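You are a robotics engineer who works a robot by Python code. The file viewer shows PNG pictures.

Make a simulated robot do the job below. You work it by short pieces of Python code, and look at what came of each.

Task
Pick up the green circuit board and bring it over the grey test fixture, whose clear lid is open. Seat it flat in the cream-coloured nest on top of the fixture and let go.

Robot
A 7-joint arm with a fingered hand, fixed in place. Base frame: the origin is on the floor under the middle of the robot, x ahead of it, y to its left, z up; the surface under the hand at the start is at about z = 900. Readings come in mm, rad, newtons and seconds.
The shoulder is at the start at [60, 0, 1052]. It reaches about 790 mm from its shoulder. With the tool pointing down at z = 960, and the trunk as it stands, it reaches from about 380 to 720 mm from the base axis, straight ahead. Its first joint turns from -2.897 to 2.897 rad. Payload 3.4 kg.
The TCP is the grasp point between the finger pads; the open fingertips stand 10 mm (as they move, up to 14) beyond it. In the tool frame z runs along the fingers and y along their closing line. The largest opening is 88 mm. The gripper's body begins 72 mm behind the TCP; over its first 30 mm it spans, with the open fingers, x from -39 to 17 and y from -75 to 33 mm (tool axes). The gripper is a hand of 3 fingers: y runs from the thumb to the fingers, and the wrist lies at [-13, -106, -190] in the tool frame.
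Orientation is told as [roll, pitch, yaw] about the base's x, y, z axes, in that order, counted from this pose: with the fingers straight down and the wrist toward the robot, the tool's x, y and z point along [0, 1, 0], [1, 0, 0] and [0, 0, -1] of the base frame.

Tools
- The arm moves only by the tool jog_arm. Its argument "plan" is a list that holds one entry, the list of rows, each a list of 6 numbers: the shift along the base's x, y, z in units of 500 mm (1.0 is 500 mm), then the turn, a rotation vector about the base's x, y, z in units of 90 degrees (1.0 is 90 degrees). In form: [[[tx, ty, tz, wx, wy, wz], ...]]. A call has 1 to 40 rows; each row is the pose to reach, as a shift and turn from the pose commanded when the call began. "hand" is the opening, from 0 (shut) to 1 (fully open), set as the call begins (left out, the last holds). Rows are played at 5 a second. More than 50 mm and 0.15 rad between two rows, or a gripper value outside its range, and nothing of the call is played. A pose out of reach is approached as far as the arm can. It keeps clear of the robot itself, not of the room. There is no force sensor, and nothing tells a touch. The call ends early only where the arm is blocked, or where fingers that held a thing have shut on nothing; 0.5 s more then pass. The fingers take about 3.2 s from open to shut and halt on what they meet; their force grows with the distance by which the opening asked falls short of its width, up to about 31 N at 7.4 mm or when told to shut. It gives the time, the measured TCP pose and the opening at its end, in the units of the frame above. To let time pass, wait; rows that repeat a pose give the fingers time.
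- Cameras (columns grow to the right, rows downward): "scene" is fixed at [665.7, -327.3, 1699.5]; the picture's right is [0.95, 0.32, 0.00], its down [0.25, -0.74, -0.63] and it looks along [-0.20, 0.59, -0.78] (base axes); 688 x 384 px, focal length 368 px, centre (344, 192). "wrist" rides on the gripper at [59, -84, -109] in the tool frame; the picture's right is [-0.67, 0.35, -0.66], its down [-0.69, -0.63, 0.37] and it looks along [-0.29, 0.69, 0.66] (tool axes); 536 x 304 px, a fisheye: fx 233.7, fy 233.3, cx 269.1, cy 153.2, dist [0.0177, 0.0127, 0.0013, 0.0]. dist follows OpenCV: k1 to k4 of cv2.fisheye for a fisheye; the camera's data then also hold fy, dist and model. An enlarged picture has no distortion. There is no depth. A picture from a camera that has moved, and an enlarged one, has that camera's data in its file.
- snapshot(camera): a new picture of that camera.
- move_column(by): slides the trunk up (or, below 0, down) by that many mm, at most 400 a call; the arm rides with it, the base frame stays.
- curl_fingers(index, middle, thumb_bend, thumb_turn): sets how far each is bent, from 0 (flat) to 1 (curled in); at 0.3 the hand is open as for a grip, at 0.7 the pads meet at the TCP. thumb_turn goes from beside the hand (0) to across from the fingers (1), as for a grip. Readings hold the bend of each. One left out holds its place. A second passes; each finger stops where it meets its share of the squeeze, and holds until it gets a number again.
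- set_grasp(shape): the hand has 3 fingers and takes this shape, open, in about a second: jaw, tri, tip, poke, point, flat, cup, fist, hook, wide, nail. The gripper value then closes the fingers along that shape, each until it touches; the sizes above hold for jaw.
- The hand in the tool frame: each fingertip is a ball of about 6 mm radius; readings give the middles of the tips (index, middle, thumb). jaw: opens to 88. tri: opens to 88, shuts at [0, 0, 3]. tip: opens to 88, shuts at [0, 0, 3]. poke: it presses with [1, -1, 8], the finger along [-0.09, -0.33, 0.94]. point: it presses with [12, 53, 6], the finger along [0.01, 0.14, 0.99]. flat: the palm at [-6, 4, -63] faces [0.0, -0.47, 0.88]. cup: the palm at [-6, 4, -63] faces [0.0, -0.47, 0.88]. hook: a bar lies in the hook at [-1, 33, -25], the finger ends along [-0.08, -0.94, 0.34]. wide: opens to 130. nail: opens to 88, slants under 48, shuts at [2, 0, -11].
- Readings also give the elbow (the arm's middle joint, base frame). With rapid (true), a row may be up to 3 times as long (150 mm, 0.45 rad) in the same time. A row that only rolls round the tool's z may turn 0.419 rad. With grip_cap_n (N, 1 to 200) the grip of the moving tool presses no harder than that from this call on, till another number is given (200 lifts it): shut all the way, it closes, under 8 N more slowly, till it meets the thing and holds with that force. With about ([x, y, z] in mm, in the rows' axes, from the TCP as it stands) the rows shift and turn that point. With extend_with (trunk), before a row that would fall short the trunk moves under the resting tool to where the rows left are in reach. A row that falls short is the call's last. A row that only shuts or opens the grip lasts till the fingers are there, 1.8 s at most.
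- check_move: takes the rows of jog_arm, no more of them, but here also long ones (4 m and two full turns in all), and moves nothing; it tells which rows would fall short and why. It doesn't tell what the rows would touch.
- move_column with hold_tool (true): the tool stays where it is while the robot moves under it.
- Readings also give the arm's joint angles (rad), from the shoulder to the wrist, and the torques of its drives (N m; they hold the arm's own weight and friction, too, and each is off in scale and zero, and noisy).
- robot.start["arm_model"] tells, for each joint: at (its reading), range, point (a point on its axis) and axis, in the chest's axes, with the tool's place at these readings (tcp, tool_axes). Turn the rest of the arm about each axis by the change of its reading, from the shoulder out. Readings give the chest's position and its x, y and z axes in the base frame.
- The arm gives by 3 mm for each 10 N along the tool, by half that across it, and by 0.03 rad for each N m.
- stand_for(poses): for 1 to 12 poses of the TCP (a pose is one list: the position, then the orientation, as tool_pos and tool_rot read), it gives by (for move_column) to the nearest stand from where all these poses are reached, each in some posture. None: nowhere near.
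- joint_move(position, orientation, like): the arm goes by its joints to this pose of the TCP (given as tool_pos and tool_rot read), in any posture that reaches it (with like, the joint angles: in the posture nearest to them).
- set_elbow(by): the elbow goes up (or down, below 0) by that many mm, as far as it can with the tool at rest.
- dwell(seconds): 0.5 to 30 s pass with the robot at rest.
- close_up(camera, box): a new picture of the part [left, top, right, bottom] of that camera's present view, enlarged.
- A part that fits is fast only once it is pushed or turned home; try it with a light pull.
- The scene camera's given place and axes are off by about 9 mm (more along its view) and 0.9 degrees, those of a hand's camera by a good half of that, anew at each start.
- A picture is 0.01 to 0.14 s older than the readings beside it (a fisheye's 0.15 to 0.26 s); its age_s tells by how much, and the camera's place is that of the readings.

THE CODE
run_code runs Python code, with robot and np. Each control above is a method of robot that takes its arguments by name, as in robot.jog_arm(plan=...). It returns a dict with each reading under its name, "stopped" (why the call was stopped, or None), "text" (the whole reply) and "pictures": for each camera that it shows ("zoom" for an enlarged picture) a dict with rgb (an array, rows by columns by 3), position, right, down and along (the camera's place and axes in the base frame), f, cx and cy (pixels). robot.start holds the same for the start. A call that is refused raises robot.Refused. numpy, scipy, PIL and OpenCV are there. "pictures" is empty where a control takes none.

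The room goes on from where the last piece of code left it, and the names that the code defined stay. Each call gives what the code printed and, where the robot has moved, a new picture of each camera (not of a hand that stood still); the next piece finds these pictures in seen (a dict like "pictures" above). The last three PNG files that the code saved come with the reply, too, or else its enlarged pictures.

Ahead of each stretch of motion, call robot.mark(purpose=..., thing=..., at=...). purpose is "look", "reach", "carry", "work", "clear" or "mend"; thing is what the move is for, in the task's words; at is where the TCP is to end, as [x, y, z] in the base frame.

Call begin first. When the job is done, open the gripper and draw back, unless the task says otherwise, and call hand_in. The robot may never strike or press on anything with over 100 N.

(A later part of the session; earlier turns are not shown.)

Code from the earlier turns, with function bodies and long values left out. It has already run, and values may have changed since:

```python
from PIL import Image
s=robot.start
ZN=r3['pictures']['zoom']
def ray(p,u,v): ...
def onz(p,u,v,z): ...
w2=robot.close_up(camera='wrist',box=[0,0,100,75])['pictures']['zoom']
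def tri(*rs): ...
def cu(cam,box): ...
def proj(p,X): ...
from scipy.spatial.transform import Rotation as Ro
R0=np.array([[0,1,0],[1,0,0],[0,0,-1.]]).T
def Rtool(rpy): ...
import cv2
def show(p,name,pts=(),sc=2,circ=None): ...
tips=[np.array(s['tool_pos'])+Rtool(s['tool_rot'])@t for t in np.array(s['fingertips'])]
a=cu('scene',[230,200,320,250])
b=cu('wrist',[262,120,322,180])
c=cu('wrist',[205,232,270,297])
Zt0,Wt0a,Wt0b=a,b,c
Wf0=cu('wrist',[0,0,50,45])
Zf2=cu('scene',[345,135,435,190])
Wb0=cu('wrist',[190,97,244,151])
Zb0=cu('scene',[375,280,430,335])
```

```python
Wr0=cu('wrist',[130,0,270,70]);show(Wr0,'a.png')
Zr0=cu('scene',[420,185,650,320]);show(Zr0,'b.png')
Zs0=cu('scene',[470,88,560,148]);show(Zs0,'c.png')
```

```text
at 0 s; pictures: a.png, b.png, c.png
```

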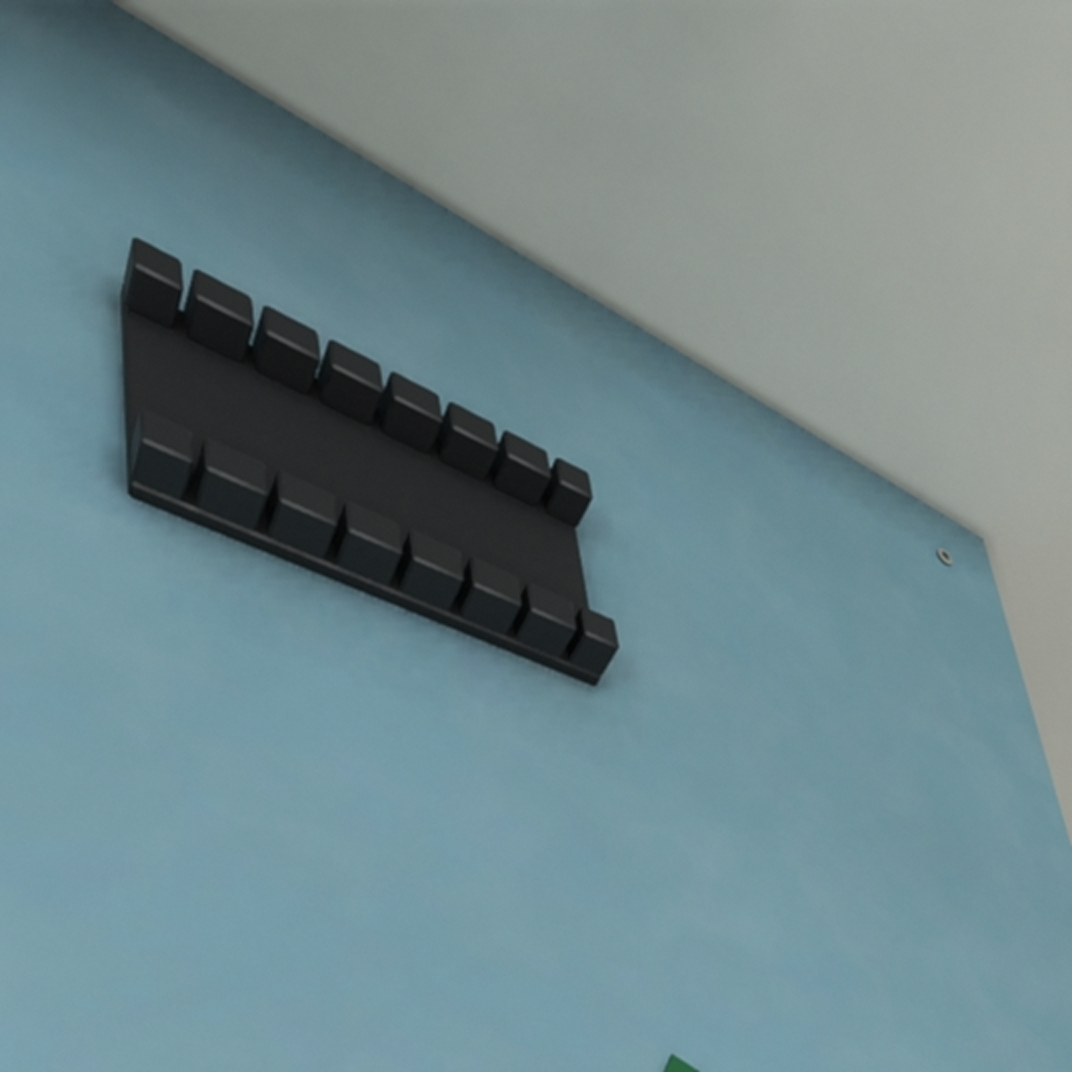

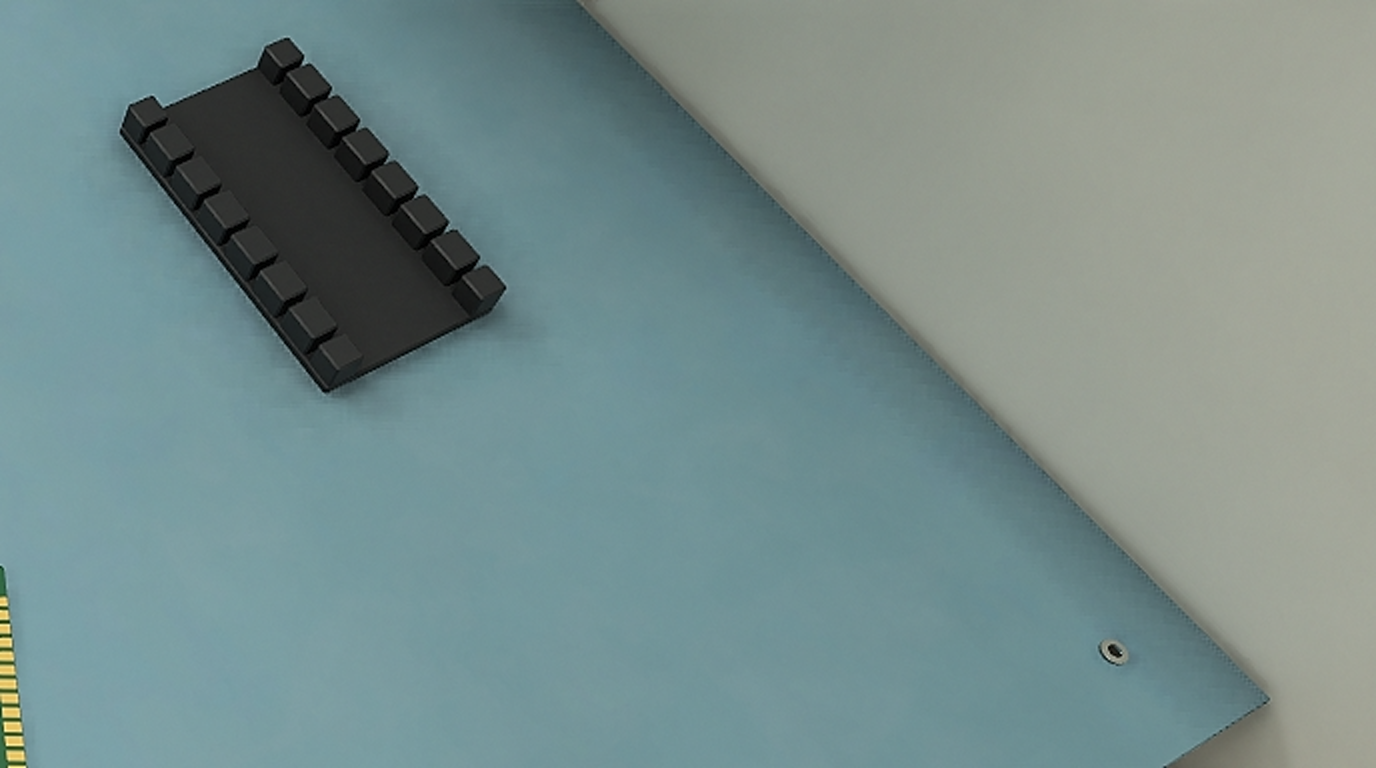

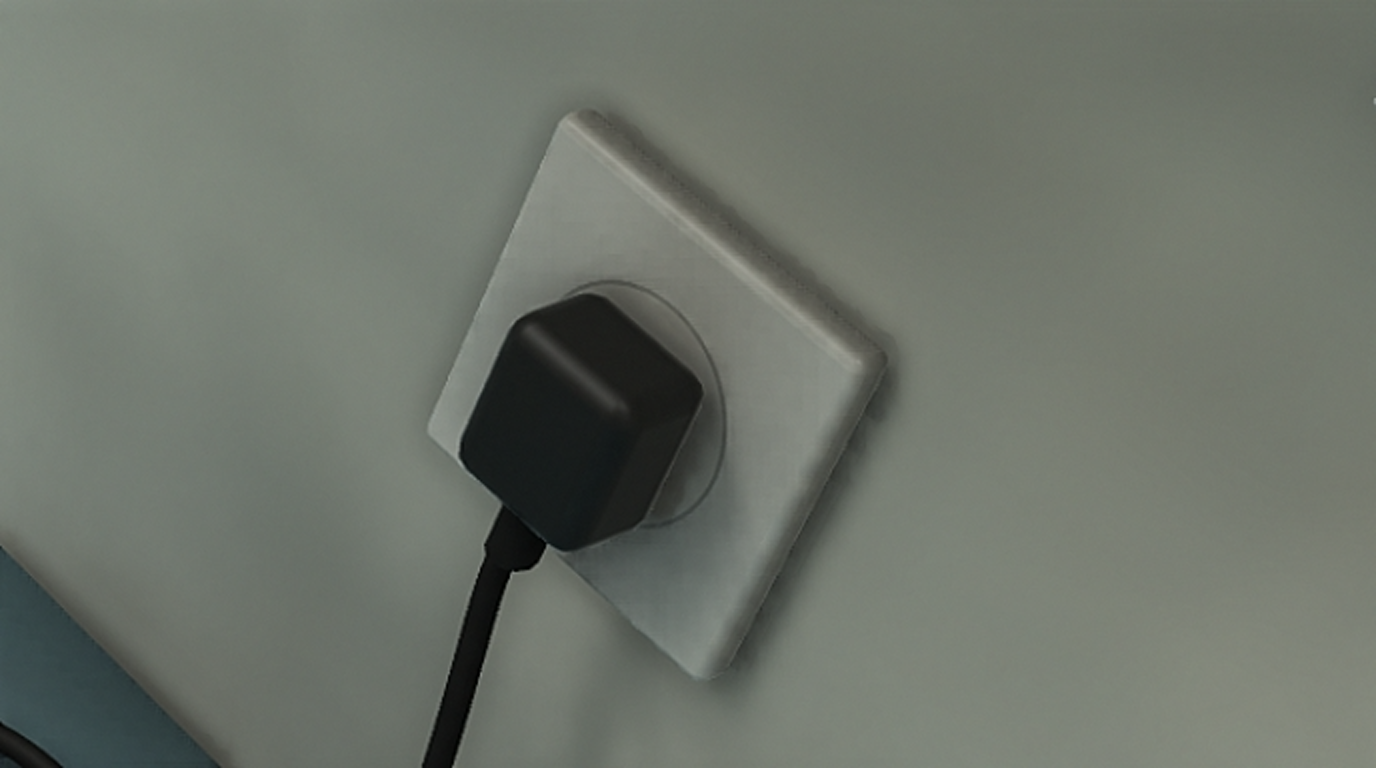

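```python
from scipy.optimize import least_squares
OBS=[]  # (view, pic, name, u, v, sigma_px)
def add(view,p,d,sig=1.0,sc=2):
    for n,(u,v) in d.items(): OBS.append((view,p,n,(u+.5)/sc-.5,(v+.5)/sc-.5,sig))
KNOWN={'ti0':tips[0],'tm0':tips[1],'tt0':tips[2]}
add('S',Zt0,{'tt0':(215,318),'tm0':(997,637)},3)
add('W',Wt0a,{'ti0':(335,533),'tm0':(530,742)},4)
add('W',Wt0b,{'tt0':(455,590)},8)
add('S',Zb0,{'b0':(426,60),'b1':(859,66),'b2':(931,695),'b3':(464,690),'cap':(639,556),'g0':(847,150),'g13':(897,602)},.7)
add('W0',Wb0,{'b0':(109,544),'b1':(296,112),'b2':(976,549),'b3':(866,971),'cap':(823,706),'g0':(398,198),'g13':(887,511)},.8)
add('S',Zr0,{'stud':(1115,651),'corner':(1270,700),'r0':(326,393),'r1':(120,132),'r2':(289,37),'r3':(506,287)},.8)
add('W0',Wr0,{'stud':(945,555),'corner':(985,538),'r0':(596,686),'r1':(129,494),'r2':(135,237),'r3':(589,473)},1)
add('S',Zs0,{'s0':(567,119),'s1':(866,366),'s2':(702,681),'s3':(427,432)},3)
add('W0',w2,{'s0':(686,58),'s1':(906,281),'s2':(881,476),'s3':(689,320),'f0':(417,849),'f1':(501,556),'f2':(465,960),'start':(237,736)},1.2)
add('S',Zf2,{'f0':(313,467),'f1':(1161,146),'f2':(307,652),'start':(317,299)},1)
add('S',ZN,{'n0':(384,319),'n1':(608,241),'n2':(826,499),'n3':(596,583),'pin':(1014,250)},1.5)
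add('W0',Wf0,{'n2':(194,497),'n3':(137,587),'pin':(159,191),'start':(285,885)},1.5)
LEVEL=[(['b0','b1','b2','b3','g0','g13'],.1),(['f0','f1'],.1),(['n0','n1','n2','n3'],.1),(['corner','r0','r1'],.5),(['r2','r3'],.3),(['s0','s1'],.5),(['s2','s3'],.5)]
EXTRA=[lambda P:[(P['b0'][2]-P['r0'][2]-1.6)/1.0,(P['r0'][2]-900)/4]]
CAL={}
def corr(p,c):
    M=np.array([p['right'],p['down'],p['along']]).T
    U,_,Vt=np.linalg.svd(M);M=U@Vt
    q=dict(p);q['position']=p['position']+M@c[:3]
    M2=M@Ro.from_rotvec(c[3:6]*1e-3).as_matrix()
    q['right'],q['down'],q['along']=M2.T
    return q
def cvec(C,view):
    return C['S'] if view=='S' else C['W']+(C[view] if (view!='W' and view in C) else 0)
def fix(p,view): return corr(p,cvec(CAL,view))
PT={}
def ba(verbose=True):
    global CAL,PT,COV
    views=['S','W']+sorted({o[0] for o in OBS}-{'S','W'})
    names=sorted({o[2] for o in OBS}-set(KNOWN))
    x0=[CAL.get(v,np.zeros(6)) for v in views]
    for n in names:
        if n in PT: x0.append(PT[n]);continue
        os_=[o for o in OBS if o[2]==n]
        if len({o[0] for o in os_})>1: x0.append(tri(*[ray(o[1],o[3],o[4]) for o in os_])[0])
        else: x0.append(onz(os_[0][1],os_[0][3],os_[0][4],940))
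    x0=np.concatenate(x0)
    def unp(x):
        C={v:x[6*i:6*i+6] for i,v in enumerate(views)}
        P=dict(zip(names,x[6*len(views):].reshape(-1,3)));P.update(KNOWN);return C,P
    def f(x):
        C,P=unp(x);r=[];cache={}
        for v,p,n,u,w,sg in OBS:
            k=(v,id(p))
            if k not in cache: cache[k]=corr(p,cvec(C,v))
            r+=list((proj(cache[k],P[n])-[u,w])/sg)
        for v in views:
            sp,sr={'S':(7,10),'W':(3.5,6)}.get(v,(.5,1.5))
            r+=list(C[v][:3]/sp)+list(C[v][3:]/sr)
        for L,sg in LEVEL:
            z=np.array([P[n][2] for n in L]);r+=list((z-z.mean())/sg)
        for e in EXTRA: r+=list(e(P))
        return np.array(r)
    sol=least_squares(f,x0,loss='soft_l1',f_scale=2)
    CAL,PT=unp(sol.x)
    sd=np.sqrt(np.diag(np.linalg.pinv(sol.jac.T@sol.jac)));SC,SP=unp(sd)
    print('cost',sol.cost,len(sol.fun),len(x0))
    for v in views: print(v,CAL[v].round(1),SC[v].round(1))
    for o,e in zip(OBS,sol.fun[:2*len(OBS)].reshape(-1,2)):
        if np.abs(e).max()>2: print('  res',o[0],o[2],e.round(1))
    if verbose:
        for n in names: print(n,PT[n].round(1),SP[n].round(1))
ba()
for L in (['b0','b1','b2','b3'],['n0','n1','n2','n3']):
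    for i in range(4):
        d=PT[L[(i+1)%4]]-PT[L[i]];print(round(np.linalg.norm(d),1),round(np.degrees(np.arctan2(d[1],d[0])),1))
```

```text
cost 15.07108482409399 153 96
S [ -1.9  -2.2  16.2 -23.6   0.9  -3.6] [3.  3.1 4.4 4.2 4.7 3.8]
W [ 0.9 -4.5 -1.7  1.5 -1.3  4.5] [0.6 0.7 1.  3.7 3.  3.4]
W0 [-0.  -0.1 -0.2  0.2 -0.1  0.4] [0.5 0.4 0.5 1.4 1.5 1.5]
b0 [639.5  34.  902. ] [2.1 1.3 2.1]
b1 [705.9  55.3 902. ] [2.6 1.6 2.1]
b2 [736.7 -39.4 902. ] [2.7 1.6 2.1]
b3 [670.5 -60.7 902. ] [2.2 1.4 2.1]
cap [690.3 -35.6 909.1] [2.3 1.4 2.1]
corner [1176.4  158.2  900.5] [6.9 3.6 2.4]
f0 [508.  300.7 960.5] [2.  2.8 2.2]
f1 [642.5 434.6 960.5] [3.  4.  2.2]
f2 [509.6 299.5 907.7] [2.1 3.1 2.8]
g0 [707.3  40.6 902. ] [2.5 1.5 2.1]
g13 [729.3 -27.4 902. ] [2.6 1.5 2.1]
n0 [476.7 474.1 969.6] [2.6 4.3 2.4]
n1 [511.  508.9 969.6] [2.8 4.6 2.4]
n2 [566.7 453.3 969.6] [2.7 4.2 2.4]
n3 [532.3 418.9 969.6] [2.4 3.9 2.4]
pin [ 590.5  466.2 1025. ] [2.8 4.1 2.1]
r0 [818.3 175.1 900.6] [3.6 2.4 2.2]
r1 [713.  280.8 900.6] [3.1 2.8 2.3]
r2 [775.9 342.9 921.4] [3.7 3.4 2.4]
r3 [880.4 237.4 921.5] [4.2 2.9 2.3]
s0 [ 807.2  524.6 1100.2] [4.1 4.6 2. ]
s1 [ 865.1  466.4 1100.2] [4.4 4.3 2. ]
s2 [ 865.1  465.7 1018.7] [4.5 4.5 2.4]
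s3 [ 806.5  524.9 1018.7] [4.3 4.9 2.3]
start [496.8 340.5 962.4] [2.  3.2 2.3]
stud [1122.   160.1  900.4] [6.3 3.4 3. ]
69.7 17.8
99.6 -72.0
69.5 -162.1
99.7 108.1
48.8 45.4
78.7 -44.9
48.7 -135.0
78.3 135.2
at 0 s; pictures: none, as the robot has not moved
```

```python
def R2(p,view,u,v,sc=2): return ray(fix(p,view),(u+.5)/sc-.5,(v+.5)/sc-.5)
def Z2(p,view,u,v,z,sc=2): return onz(fix(p,view),(u+.5)/sc-.5,(v+.5)/sc-.5,z)
def Rz(a): return Ro.from_euler('z',a,degrees=True).as_matrix()
bc=np.mean([PT[f'b{i}'] for i in range(4)],0);ba_=17.9
nc=np.mean([PT[f'n{i}'] for i in range(4)],0);na=45.1
tb=lambda X:Rz(-ba_)@(X-bc); tn=lambda X:Rz(-na)@(X-nc)
print(bc,nc)
for a,b in [((474,78),(205,496)),((533,78),(233,438)),((546,249),(455,571)),((485,249),(432,629))]:
    X,e=tri(R2(Zb0,'S',*a),R2(Wb0,'W0',*b));print('conn top',tb(X),e)
for b in [(184,522),(406,651)]: print('conn bot',tb(Z2(Wb0,'W0',*b,bc[2])))
for a,b in [((565,323),(514,610)),((681,324),(553,503)),((690,437),(680,579)),((572,436),(645,688))]:
    X,e=tri(R2(Zb0,'S',*a),R2(Wb0,'W0',*b));print('chip top',tb(X),e)
print('bracket',tn(tri(R2(ZN,'S',527,580),R2(Wf0,'W0',96,580))[0]),tn(tri(R2(ZN,'S',893,452),R2(Wf0,'W0',193,441))[0]))
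print('bar',tn(tri(R2(ZN,'S',1076,381),R2(Wf0,'W0',307,367))[0]))
print('post',tn(tri(R2(ZN,'S',1105,464),R2(Wf0,'W0',407,457))[0]))
print('pin',tn(PT['pin']),'f',tn(PT['f0']),tn(PT['f1']))
for uv in [(290,279),(637,160),(928,497),(568,624)]: print('inner corner',tn(Z2(ZN,'S',*uv,nc[2]+8)))
S0=s['pictures']['scene']
print('bench edge',Z2(S0,'S',175,8,900,1),Z2(S0,'S',338,383,900,1),Z2(S0,'S',272,230,900,1))
print('tray',Z2(S0,'S',290,110,900,1),Z2(S0,'S',257,119,900,1))
for P in ([688,-3,910,0,0,.312],[522,464,975,0,0,.785],[558,460,981,0,0,.785],[558,460,1020,0,0,.785],[558,460,981,0,-.05,.785]):
    print(P,robot.stand_for(poses=[P])['text'])
```

```text
[688.158  -2.694 901.99 ] [521.699 463.79  969.63 ]
conn top [-28.222  44.032   6.922] [0.2, 0.2]
conn top [-19.009  43.852   7.042] [0.1, 0.1]
conn top [-18.886  15.688   6.788] [0.2, 0.2]
conn top [-28.229  15.77    6.91 ] [0.1, 0.1]
conn bot [-27.155  43.58   -0.   ]
conn bot [-27.238  15.661   0.   ]
chip top [-15.815   5.981   1.987] [0.2, 0.2]
chip top [2.055 5.867 1.605] [0.2, 0.2]
chip top [  1.985 -11.923   1.812] [0.1, 0.1]
chip top [-16.017 -11.891   2.172] [0.2, 0.2]
bracket [-38.945 -38.749   6.904] [ 37.402 -39.569   6.976]
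bar [ 59.2   -59.807  31.569]
post [ 56.63  -74.848  25.245]
pin [ 50.218 -47.02   55.342] f [-125.212 -105.43    -9.087] [  64.565 -106.214   -9.086]
inner corner [-39.618  48.931   8.   ]
inner corner [35.711 49.218  8.   ]
inner corner [ 35.785 -53.781   8.   ]
inner corner [-38.788 -52.877   8.   ]
bench edge [-545.7   974.47  900.  ] [ 607.322 -188.381  900.   ] [338.448  84.388 900.   ]
tray [198.181 516.561 900.   ] [116.514 443.106 900.   ]
[688, -3, 910, 0, 0, 0.312] by: 0.0
[522, 464, 975, 0, 0, 0.785] by: None
[558, 460, 981, 0, 0, 0.785] by: None
[558, 460, 1020, 0, 0, 0.785] by: None
[558, 460, 981, 0, -0.05, 0.785] by: None
at 0 s; pictures: scene, wrist
```

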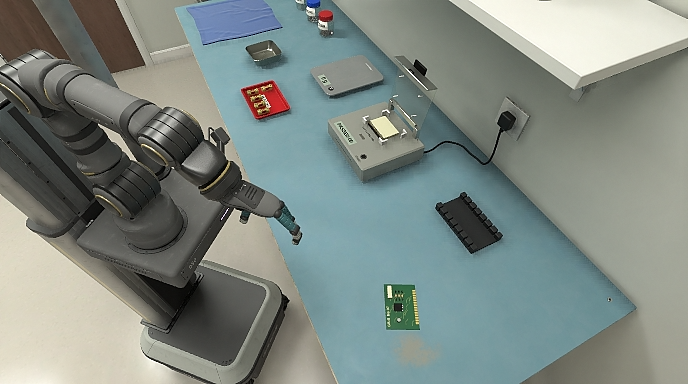

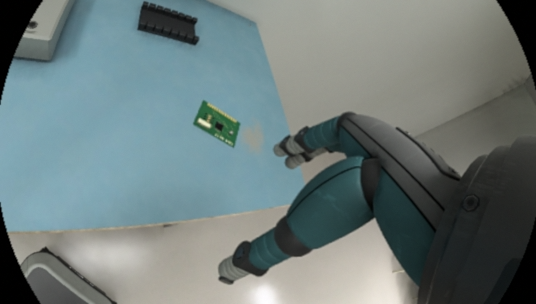

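```python
cur_p=np.array(s['tool_pos'],float);cur_R=Ro.from_euler('xyz',s['tool_rot'])
def rowfor(p,R): return list((np.array(p)-cur_p)/500)+list((R*cur_R.inv()).as_rotvec()/(np.pi/2))
def E(r,p,y): return Ro.from_euler('xyz',[r,p,y],degrees=True)
for P in ([522,464,975],[558,460,981]):
    for pit in (0,-5,-10,-15,-20,-30):
        r=robot.check_move(plan=[[rowfor(np.array(P)+[-30,-30,40],E(0,pit,45)),rowfor(P,E(0,pit,45))]])
        print(P,pit,r['text'].replace('\n',' | '),'||',robot.stand_for(poses=[P+[0,np.radians(pit),.785]])['text'])
print(r.keys())
```

```text
[522, 464, 975] 0 every row is in reach | fingertips at the last pose, as now bent (base frame): [[554.0, 502.0, 972.0], [565.0, 493.0, 971.0], [488.0, 428.0, 973.0]] || by: None
[522, 464, 975] -5 every row is in reach | fingertips at the last pose, as now bent (base frame): [[554.0, 502.0, 976.0], [565.0, 493.0, 975.0], [488.0, 428.0, 969.0]] || by: 0.0
[522, 464, 975] -10 every row is in reach | fingertips at the last pose, as now bent (base frame): [[554.0, 502.0, 980.0], [565.0, 492.0, 980.0], [489.0, 429.0, 964.0]] || by: 0.0
[522, 464, 975] -15 every row is in reach | fingertips at the last pose, as now bent (base frame): [[554.0, 501.0, 985.0], [564.0, 492.0, 984.0], [489.0, 430.0, 960.0]] || by: 0.0
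[522, 464, 975] -20 every row is in reach | fingertips at the last pose, as now bent (base frame): [[553.0, 500.0, 989.0], [564.0, 491.0, 988.0], [490.0, 431.0, 956.0]] || by: 0.0
[522, 464, 975] -30 every row is in reach | fingertips at the last pose, as now bent (base frame): [[550.0, 498.0, 997.0], [561.0, 489.0, 996.0], [493.0, 433.0, 948.0]] || by: 0.0
[558, 460, 981] 0 would fall short: row 2 (row 2: the arm is stretched; short by 18.0 mm and 0.0 rad; no clear posture reaches the last pose from here; it does with the tool turned by [0.524, 0.0, 0.0] rad about the base axes; with extend_with the robot looks for a place from which the rows are in reach) | fingertips at the last pose, as now bent (base frame): [[590.0, 498.0, 978.0], [601.0, 489.0, 977.0], [524.0, 424.0, 979.0]] || by: None
[558, 460, 981] -5 every row is in reach | fingertips at the last pose, as now bent (base frame): [[590.0, 498.0, 982.0], [601.0, 489.0, 981.0], [524.0, 424.0, 975.0]] || by: None
[558, 460, 981] -10 every row is in reach | fingertips at the last pose, as now bent (base frame): [[590.0, 498.0, 986.0], [601.0, 488.0, 986.0], [525.0, 425.0, 970.0]] || by: None
[558, 460, 981] -15 every row is in reach | fingertips at the last pose, as now bent (base frame): [[590.0, 497.0, 991.0], [600.0, 488.0, 990.0], [525.0, 426.0, 966.0]] || by: 0.0
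[558, 460, 981] -20 every row is in reach | fingertips at the last pose, as now bent (base frame): [[589.0, 496.0, 995.0], [600.0, 487.0, 994.0], [526.0, 427.0, 962.0]] || by: 0.0
[558, 460, 981] -30 every row is in reach | fingertips at the last pose, as now bent (base frame): [[586.0, 494.0, 1003.0], [597.0, 485.0, 1002.0], [529.0, 429.0, 954.0]] || by: 0.0
dict_keys(['stopped', 'text', 'every row is in reach', 'fingertips at the last pose, as now bent (base frame)', 'pictures'])
at 0 s; pictures: scene, wrist
```

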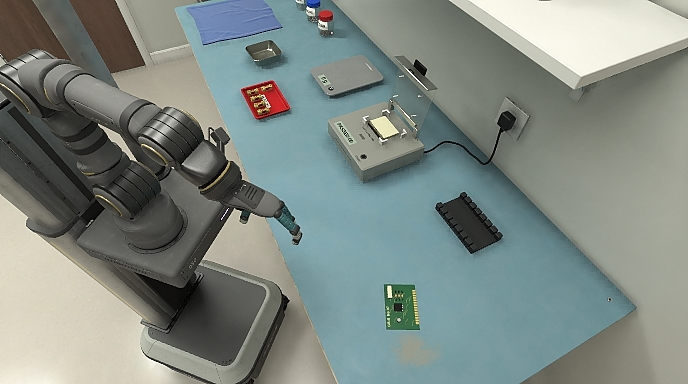

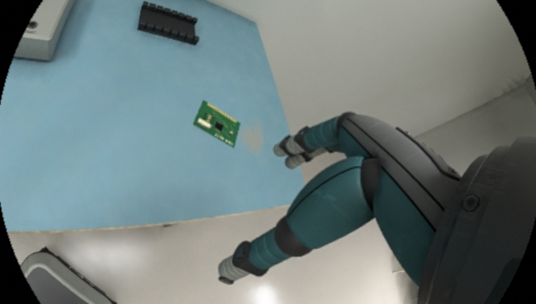

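```python
cur_e=np.degrees(np.array(s['tool_rot'],float))
LOG=[]
def brief(r):
    LOG.append(r)
    print({k:r.get(k) for k in ('stopped','time','tool_pos','tool_rot','gripper_width','bend','fingertips','joint angles','joint torques','chest position')})
def tipsw(r): return np.array([np.array(r['tool_pos'])+Rtool(r['tool_rot'])@t for t in np.array(r['fingertips'])])
def ease(t): return t*t*(3-2*t)
def bez(P,t):
    P=[np.array(p,float) for p in P]
    while len(P)>1: P=[(1-t)*a+t*b for a,b in zip(P[:-1],P[1:])]
    return P[0]
def path(p,e,n,ctrl=(),rot=(0,1)):
    out=[]
    for i in range(1,n+1):
        t=i/n;tr=ease(np.clip((t-rot[0])/(rot[1]-rot[0]),0,1))
        out.append((bez([cur_p,*ctrl,p],ease(t)),cur_e+(np.array(e,float)-cur_e)*tr))
    return out
def rows(poses): return [[float(x) for x in rowfor(p,E(*e))] for p,e in poses]
def chk(poses): print(robot.check_move(plan=[rows(poses)])['text'])
def play(poses,**kw):
    global cur_p,cur_R,cur_e
    r=robot.jog_arm(plan=[rows(poses)],**kw)
    cur_p=np.array(poses[-1][0],float);cur_e=np.array(poses[-1][1],float);cur_R=E(*cur_e)
    brief(r);print('cmd',cur_p,cur_e)
    if r['stopped']: print(r['text'])
    return r
g1=bc+Rz(ba_)@[-23.5,30,0]
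for P in ([530,150,911,0,0,np.radians(-70)],[530,150,911,0,0,np.radians(110)],[530,150,911,0,-.15,np.radians(110)]):
    print(robot.stand_for(poses=[P])['text'])
h=np.array([g1[0],g1[1],945])
P=path(h,[0,0,ba_],14,ctrl=[h+[-30,-8,110]])
chk(P)
robot.mark(purpose='reach',thing='green circuit board',at=[float(g1[0]),float(g1[1]),912])
r=play(P,hand=0.27)
print(tipsw(r))
```

```text
by: 0.0
by: 0.0
by: 0.0
every row is in reach
fingertips at the last pose, as now bent (base frame): [[703.0, 38.0, 942.0], [708.0, 25.0, 941.0], [610.0, 3.0, 943.0]]
{'stopped': None, 'time': 3.3, 'tool_pos': [659.0, 17.9, 942.0], 'tool_rot': [0.0, 0.0, 0.312], 'gripper_width': 22.6, 'bend': [0.59, 0.59, 0.59, 1.0], 'fingertips': [[5.3, 16.8, 3.5], [-9.1, 18.6, 3.1], [0.1, -18.5, 2.9]], 'joint angles': [0.133, 0.749, 0.127, 1.218, 0.251, 0.586, -0.546], 'joint torques': [0.23, -8.66, 0.92, -4.17, 0.23, -0.39, 0.07], 'chest position': [-0.1, 0.6, 1050.9]}
cmd [656.575  18.631 945.   ] [ 0.   0.  17.9]
[[673.362  28.101 938.5  ]
 [679.495  14.949 938.9  ]
 [641.362  12.316 939.1  ]]
at 3 s; pictures: scene, wrist
```

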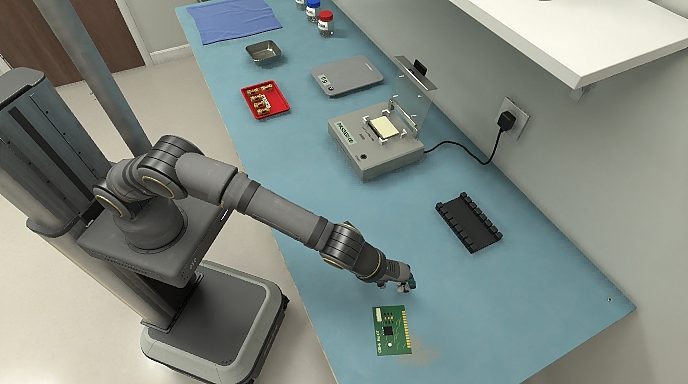

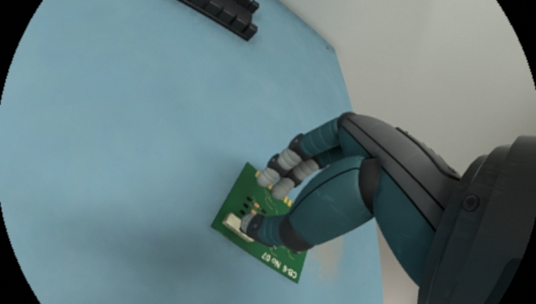

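```python
sn=robot.snapshot(camera='wrist');print(sn['text'])
Zb1=cu('scene',[365,302,420,358]);show(Zb1,'a.png')
Wb1=cu('wrist',[195,158,325,288]);show(Wb1,'b.png')
Wr1=cu('wrist',[175,0,345,70]);show(Wr1,'c.png')
```

```text
taken
at 3 s; pictures: a.png, b.png, c.png
```

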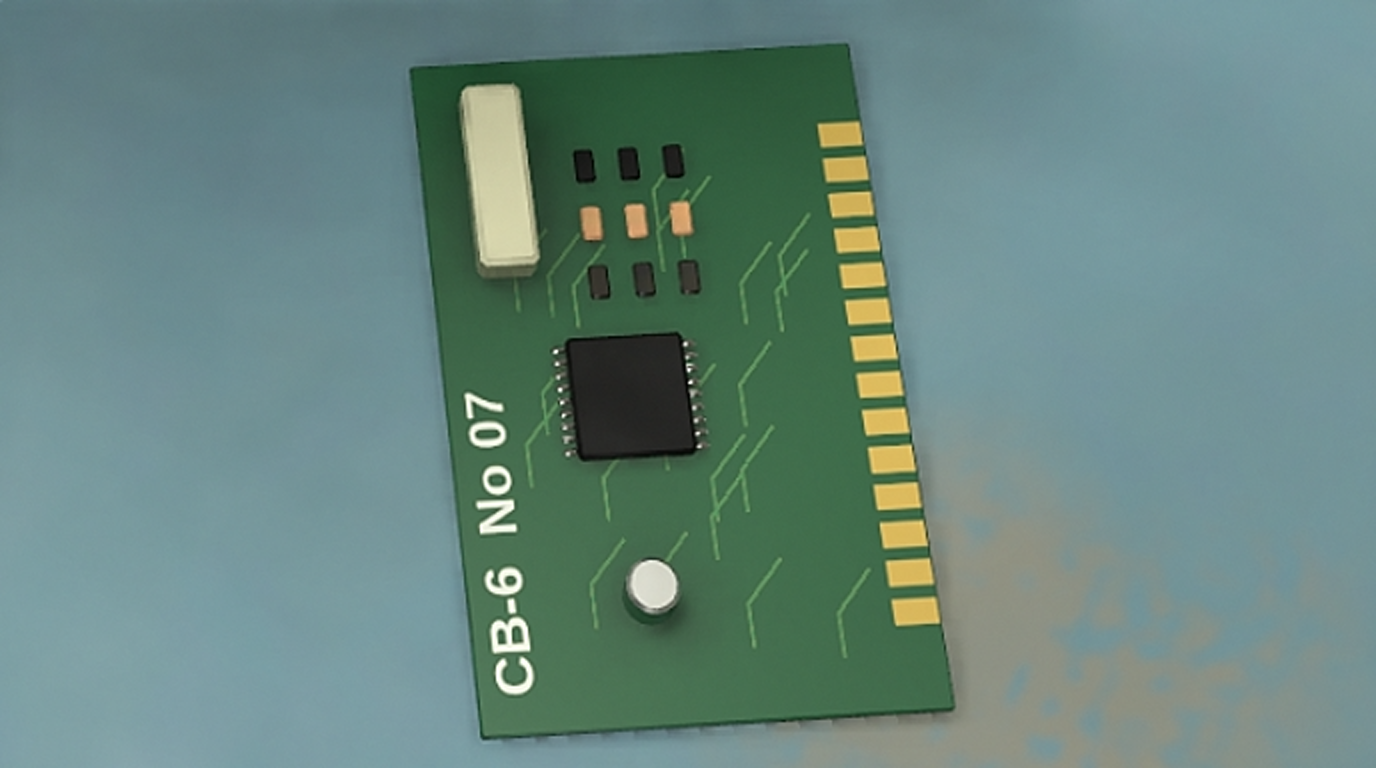

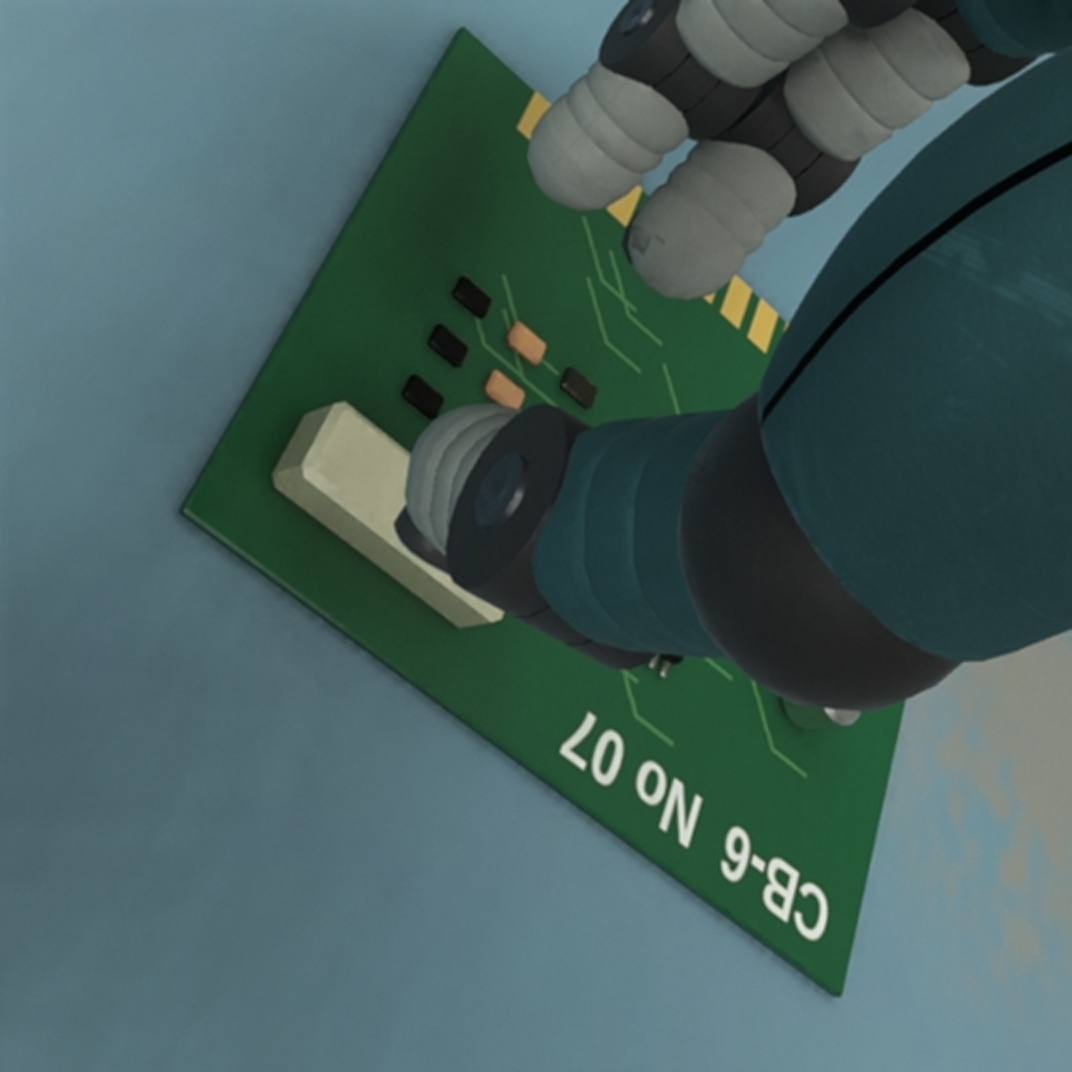

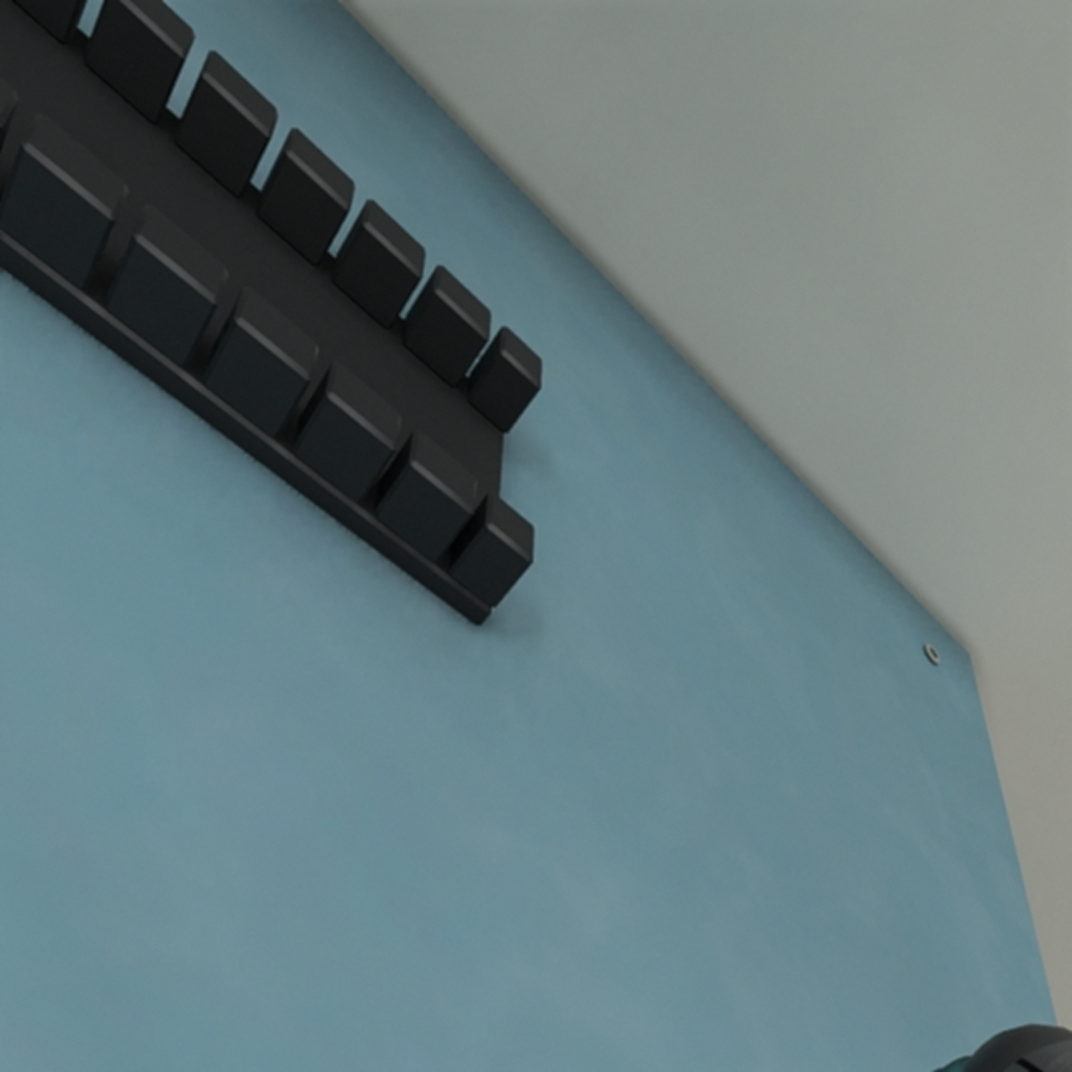

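```python
W0=s['pictures']['wrist']
def camM(p):
    M=np.array([p['right'],p['down'],p['along']]).T;U,_,Vt=np.linalg.svd(M);return U@Vt
Rtc=Rtool(s['tool_rot']).T@camM(W0);ptc=Rtool(s['tool_rot']).T@(W0['position']-s['tool_pos'])
print(ptc)
def toolpose(p):
    Rt=camM(p)@Rtc.T;return p['position']-Rt@ptc,Rt
def tp(p):
    t,Rt=toolpose(p);return t,Ro.from_matrix(Rt@R0.T).as_euler('xyz',degrees=True)
print(tp(Wb1),tp(r['pictures']['wrist']) if 'wrist' in r['pictures'] else None)
t1=tipsw(r);tt,Rt=toolpose(Wb1);t1=np.array([tt+Rt@x for x in np.array(r['fingertips'])])
KNOWN.update(ti1=t1[0],tm1=t1[1],tt1=t1[2])
add('W',Wb1,{'ti1':(585,153),'tm1':(685,243)},2)
add('S',Zb1,{'c0':(410,68),'c1':(848,43),'c2':(955,708),'c3':(481,737)},.7)
add('W1',Wb1,{'c0':(186,508),'c1':(465,27),'c3':(841,993)},.8)
add('W1',Wr1,{'stud':(932,654),'corner':(970,654),'r0':(480,627),'r3':(541,360)},1)
LEVEL[0]=(['b0','b1','b2','b3','g0','g13','c0','c1','c2','c3'],.1)
dist=lambda P,a,b:np.linalg.norm(P[a]-P[b])
EXTRA.append(lambda P:[(dist(P,f'b{i}',f'b{j}')-dist(P,f'c{i}',f'c{j}'))/.2 for i,j in [(0,1),(1,2),(2,3),(3,0),(0,2)]])
ba()
def rect(L):
    for i in range(4):
        d=PT[L[(i+1)%4]]-PT[L[i]];print(round(np.linalg.norm(d),1),round(np.degrees(np.arctan2(d[1],d[0])),1))
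    return np.mean([PT[n] for n in L],0)
print(rect(['c0','c1','c2','c3']))
Zt1=cu('scene',[375,255,435,305]);show(fix(Zt1,'S'),'a.png',t1,circ=6)
show(fix(Wb1,'W'),'b.png',t1,circ=6)
```

```text
[  58.408  -83.843 -107.726]
(array([657.898,  20.215, 943.858]), array([ 0.062, -0.1  , 17.934])) None
cost 539.8501275229521 194 114
S [ -6.4   6.2  -7.7  -0.6  12.1 -32. ] [4.  3.3 4.  4.8 5.7 6. ]
W [  5.7   0.7  -7.7  34.  -29.6  -3.3] [0.8 1.1 1.6 6.  4.2 4.2]
W0 [-11.   -1.9  -0.2  -2.4   1.4   3.9] [2.2 1.1 0.5 2.1 1.7 3. ]
W1 [  1.1  28.1  -0.4  33.2  -8.2 -38.9] [0.9 2.7 0.5 4.3 5.5 5.9]
  res S tm0 [-3.7  0.7]
  res W ti0 [-0.5  4.2]
  res W tt0 [-1.1 -6.9]
  res S b0 [-0.8  2.1]
  res S g0 [0.3 2.5]
  res W0 b0 [-2.4 -1.4]
  res W0 b2 [ 2.8 -0.1]
  res S r0 [0.7 3.9]
  res W0 stud [3.8 0.7]
  res W0 corner [3.  0.3]
  res W0 r0 [3.  1.6]
  res S pin [-0.3 -2.5]
  res W tm1 [ 0.8 -3.2]
  res W1 c0 [14.   0.1]
  res W1 c1 [ 5.2 17.6]
  res W1 c3 [-8.8  0.5]
  res W1 stud [-2.1 -2.3]
  res W1 r0 [ -4.9 -30.8]
  res W1 r3 [ -0.8 -11. ]
b0 [649.4  58.1 877.4] [2.1 2.3 2.5]
b1 [719.9  83.1 877.3] [2.5 2.7 2.5]
b2 [754.  -17.7 877.3] [2.7 2.6 2.5]
b3 [683.9 -42.2 877.3] [2.3 2.2 2.5]
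c0 [639.1  -4.1 877.3] [2.1 2.1 2.5]
c1 [707.8  25.9 877.3] [2.4 2.5 2.5]
c2 [748.6 -72.7 877.3] [2.7 2.4 2.5]
c3 [ 680.4 -102.1  877.4] [2.4 2.  2.5]
cap [704.4 -14.9 884.8] [2.4 2.3 2.5]
corner [1226.2  208.   877.9] [6.9 6.5 2.9]
f0 [503.3 341.2 942. ] [2.4 3.5 2.9]
f1 [644.7 493.6 942. ] [3.4 5.4 2.9]
f2 [505.8 343.3 883.3] [2.5 4.  3.4]
g0 [721.5  67.1 877.4] [2.5 2.7 2.5]
g13 [745.9  -4.9 877.3] [2.6 2.6 2.5]
n0 [465.7 531.2 951.7] [3.5 5.2 3.2]
n1 [501.6 571.2 951.7] [3.7 5.7 3.2]
n2 [562.4 512.4 951.7] [3.4 5.4 3.2]
n3 [526.2 472.9 951.7] [3.1 4.9 3.2]
pin [ 586.7  522.7 1014.4] [3.4 5.1 3.1]
r0 [839.2 212.9 877.7] [3.5 4.1 2.9]
r1 [723.9 327.  878. ] [3.1 4.2 2.9]
r2 [791.  397.  900.3] [3.7 4.9 2.8]
r3 [904.7 283.5 900.2] [4.  4.7 2.8]
s0 [ 817.7  589.1 1099. ] [4.4 6.  3. ]
s1 [ 880.7  525.9 1098.8] [4.3 5.7 3. ]
s2 [ 882.7  529.3 1009.9] [4.6 6.2 3.1]
s3 [ 818.8  593.6 1009.9] [4.6 6.5 3.1]
start [490.1 386.3 942. ] [2.6 4.1 3. ]
stud [1165.5  206.2  879.8] [6.3 6.1 3.5]
74.9 23.6
106.7 -67.5
74.2 -156.6
106.4 112.9
[693.984 -38.264 877.303]
at 3 s; pictures: a.png, b.png
```

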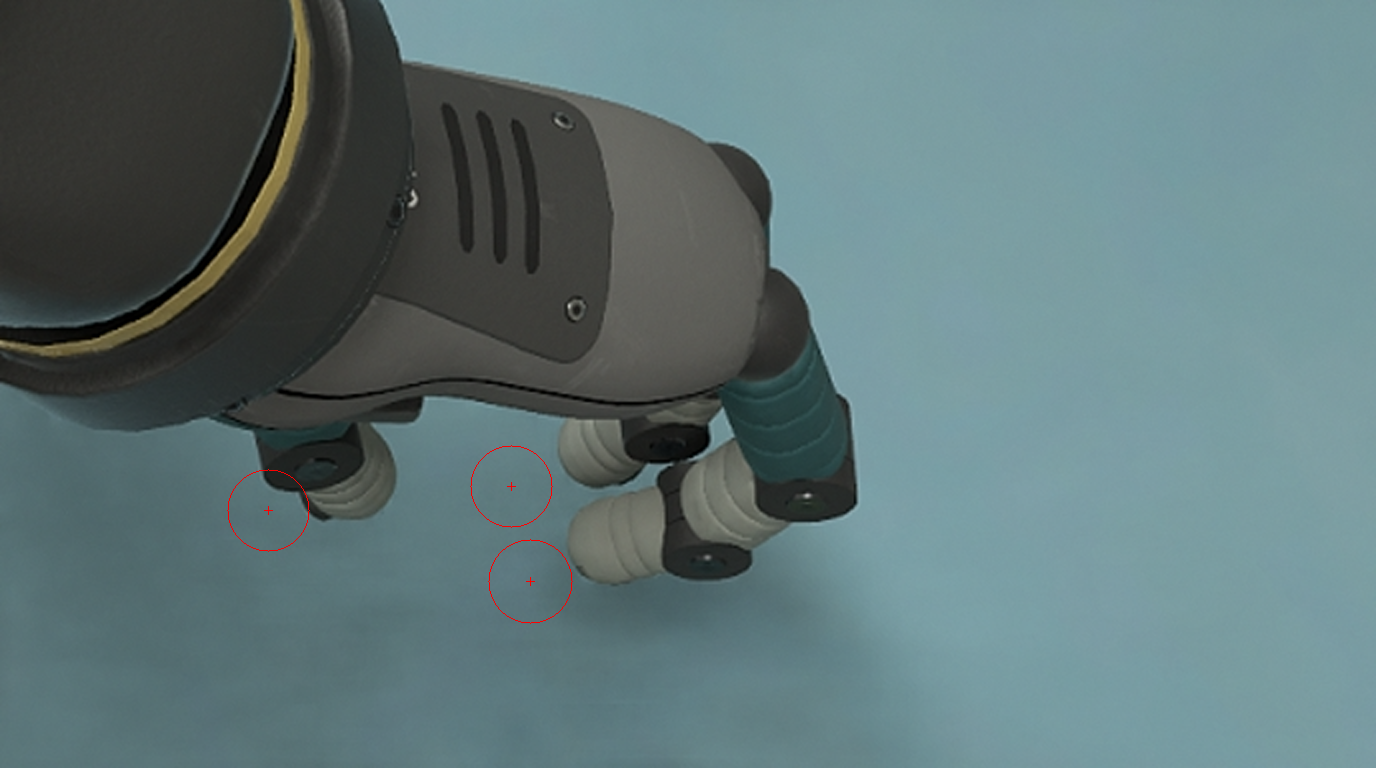

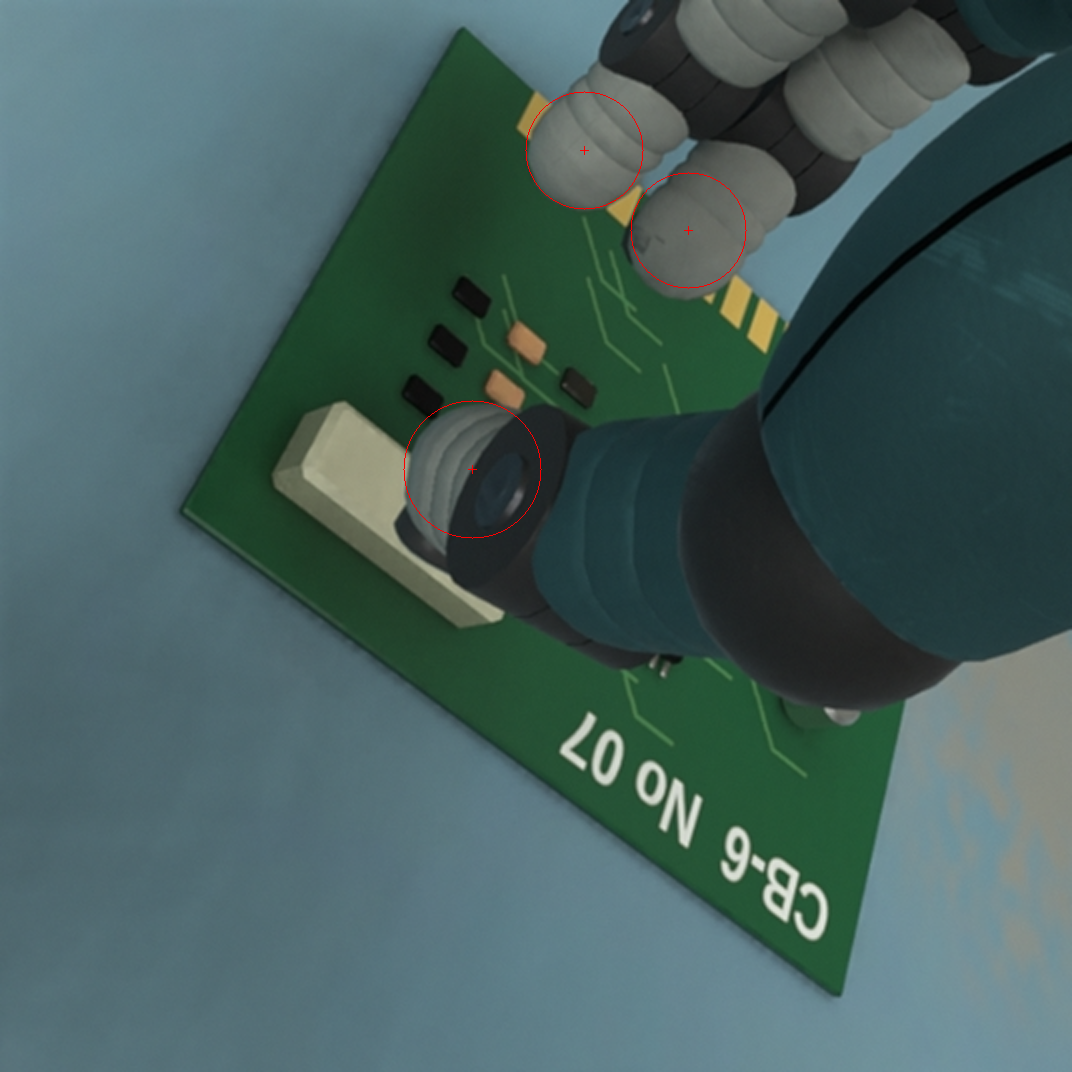

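```python
CAL={'S':np.array([-1.9,-2.2,16.2,-23.6,.9,-3.6]),'W':np.array([.9,-4.5,-1.7,1.5,-1.3,4.5])};PT={}
for o in OBS:
    if o[2] in('c0','c1','c2','c3','r0','stud','corner'):
        print(o[0],o[2],onz(fix(o[1],o[0]),o[3],o[4],902 if o[2][0]=='c' and o[2]!='corner' else 900.5))
for p in (Wb1,Wr1,Zb1,seen['wrist'],Wb0): print({a:b for a,b in p.items() if a!='rgb'})
show(fix(Zt1,'S'),'a.png',t1,circ=6)
show(robot.snapshot(camera='wrist')['pictures']['wrist'],'b.png')
show(robot.snapshot(camera='scene')['pictures']['scene'],'c.png')
```

```text
S stud [1121.973  159.986  900.5  ]
S corner [1176.381  157.953  900.5  ]
S r0 [818.278 175.38  900.5  ]
W0 stud [1121.172  159.822  900.5  ]
W0 corner [1174.492  158.245  900.5  ]
W0 r0 [817.98 174.56 900.5 ]
S c0 [629.134 -24.422 902.   ]
S c1 [693.971   1.662 902.   ]
S c2 [731.165 -90.839 902.   ]
S c3 [ 666.233 -116.891  902.   ]
W1 c0 [638.231  22.118 902.   ]
W1 c1 [703.795  45.281 902.   ]
W1 c3 [671.565 -71.474 902.   ]
W1 stud [1123.131  163.223  900.5  ]
W1 corner [1173.994  162.021  900.5  ]
W1 r0 [819.567 177.805 900.5  ]
{'position': array([ 560. ,   49.8, 1051.5]), 'right': array([ 0.538, -0.53 ,  0.655]), 'down': array([-0.388, -0.846, -0.366]), 'along': array([ 0.749, -0.058, -0.661]), 'f': 824.9, 'cx': 307.0, 'cy': -17.0, 'age_s': 0.193}
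{'position': array([ 560. ,   49.8, 1051.5]), 'right': array([ 0.538, -0.53 ,  0.655]), 'down': array([-0.388, -0.846, -0.366]), 'along': array([ 0.749, -0.058, -0.661]), 'f': 604.1, 'cx': 299.4, 'cy': 624.4, 'age_s': 0.193}
{'position': array([ 665.7, -327.3, 1699.5]), 'right': array([0.949, 0.316, 0.   ]), 'down': array([ 0.246, -0.74 , -0.626]), 'along': array([-0.198,  0.594, -0.78 ]), 'f': 2524.1, 'cx': 11.4, 'cy': -754.3, 'age_s': 0.046}
{'position': array([ 560. ,   49.8, 1051.5]), 'right': array([ 0.538, -0.53 ,  0.655]), 'down': array([-0.388, -0.846, -0.366]), 'along': array([ 0.749, -0.058, -0.661]), 'f': 233.7, 'cx': 269.1, 'cy': 153.2, 'fy': 233.3, 'dist': array([0.018, 0.013, 0.001, 0.   ]), 'model': 'fisheye', 'age_s': 0.193}
{'position': array([ 352.5,   17. , 1259.1]), 'right': array([ 0.347, -0.669,  0.657]), 'down': array([-0.63 , -0.685, -0.365]), 'along': array([ 0.694, -0.287, -0.66 ]), 'f': 1999.5, 'cx': 733.6, 'cy': 532.1, 'age_s': 0.19}
at 3 s; pictures: a.png, b.png, c.png
```

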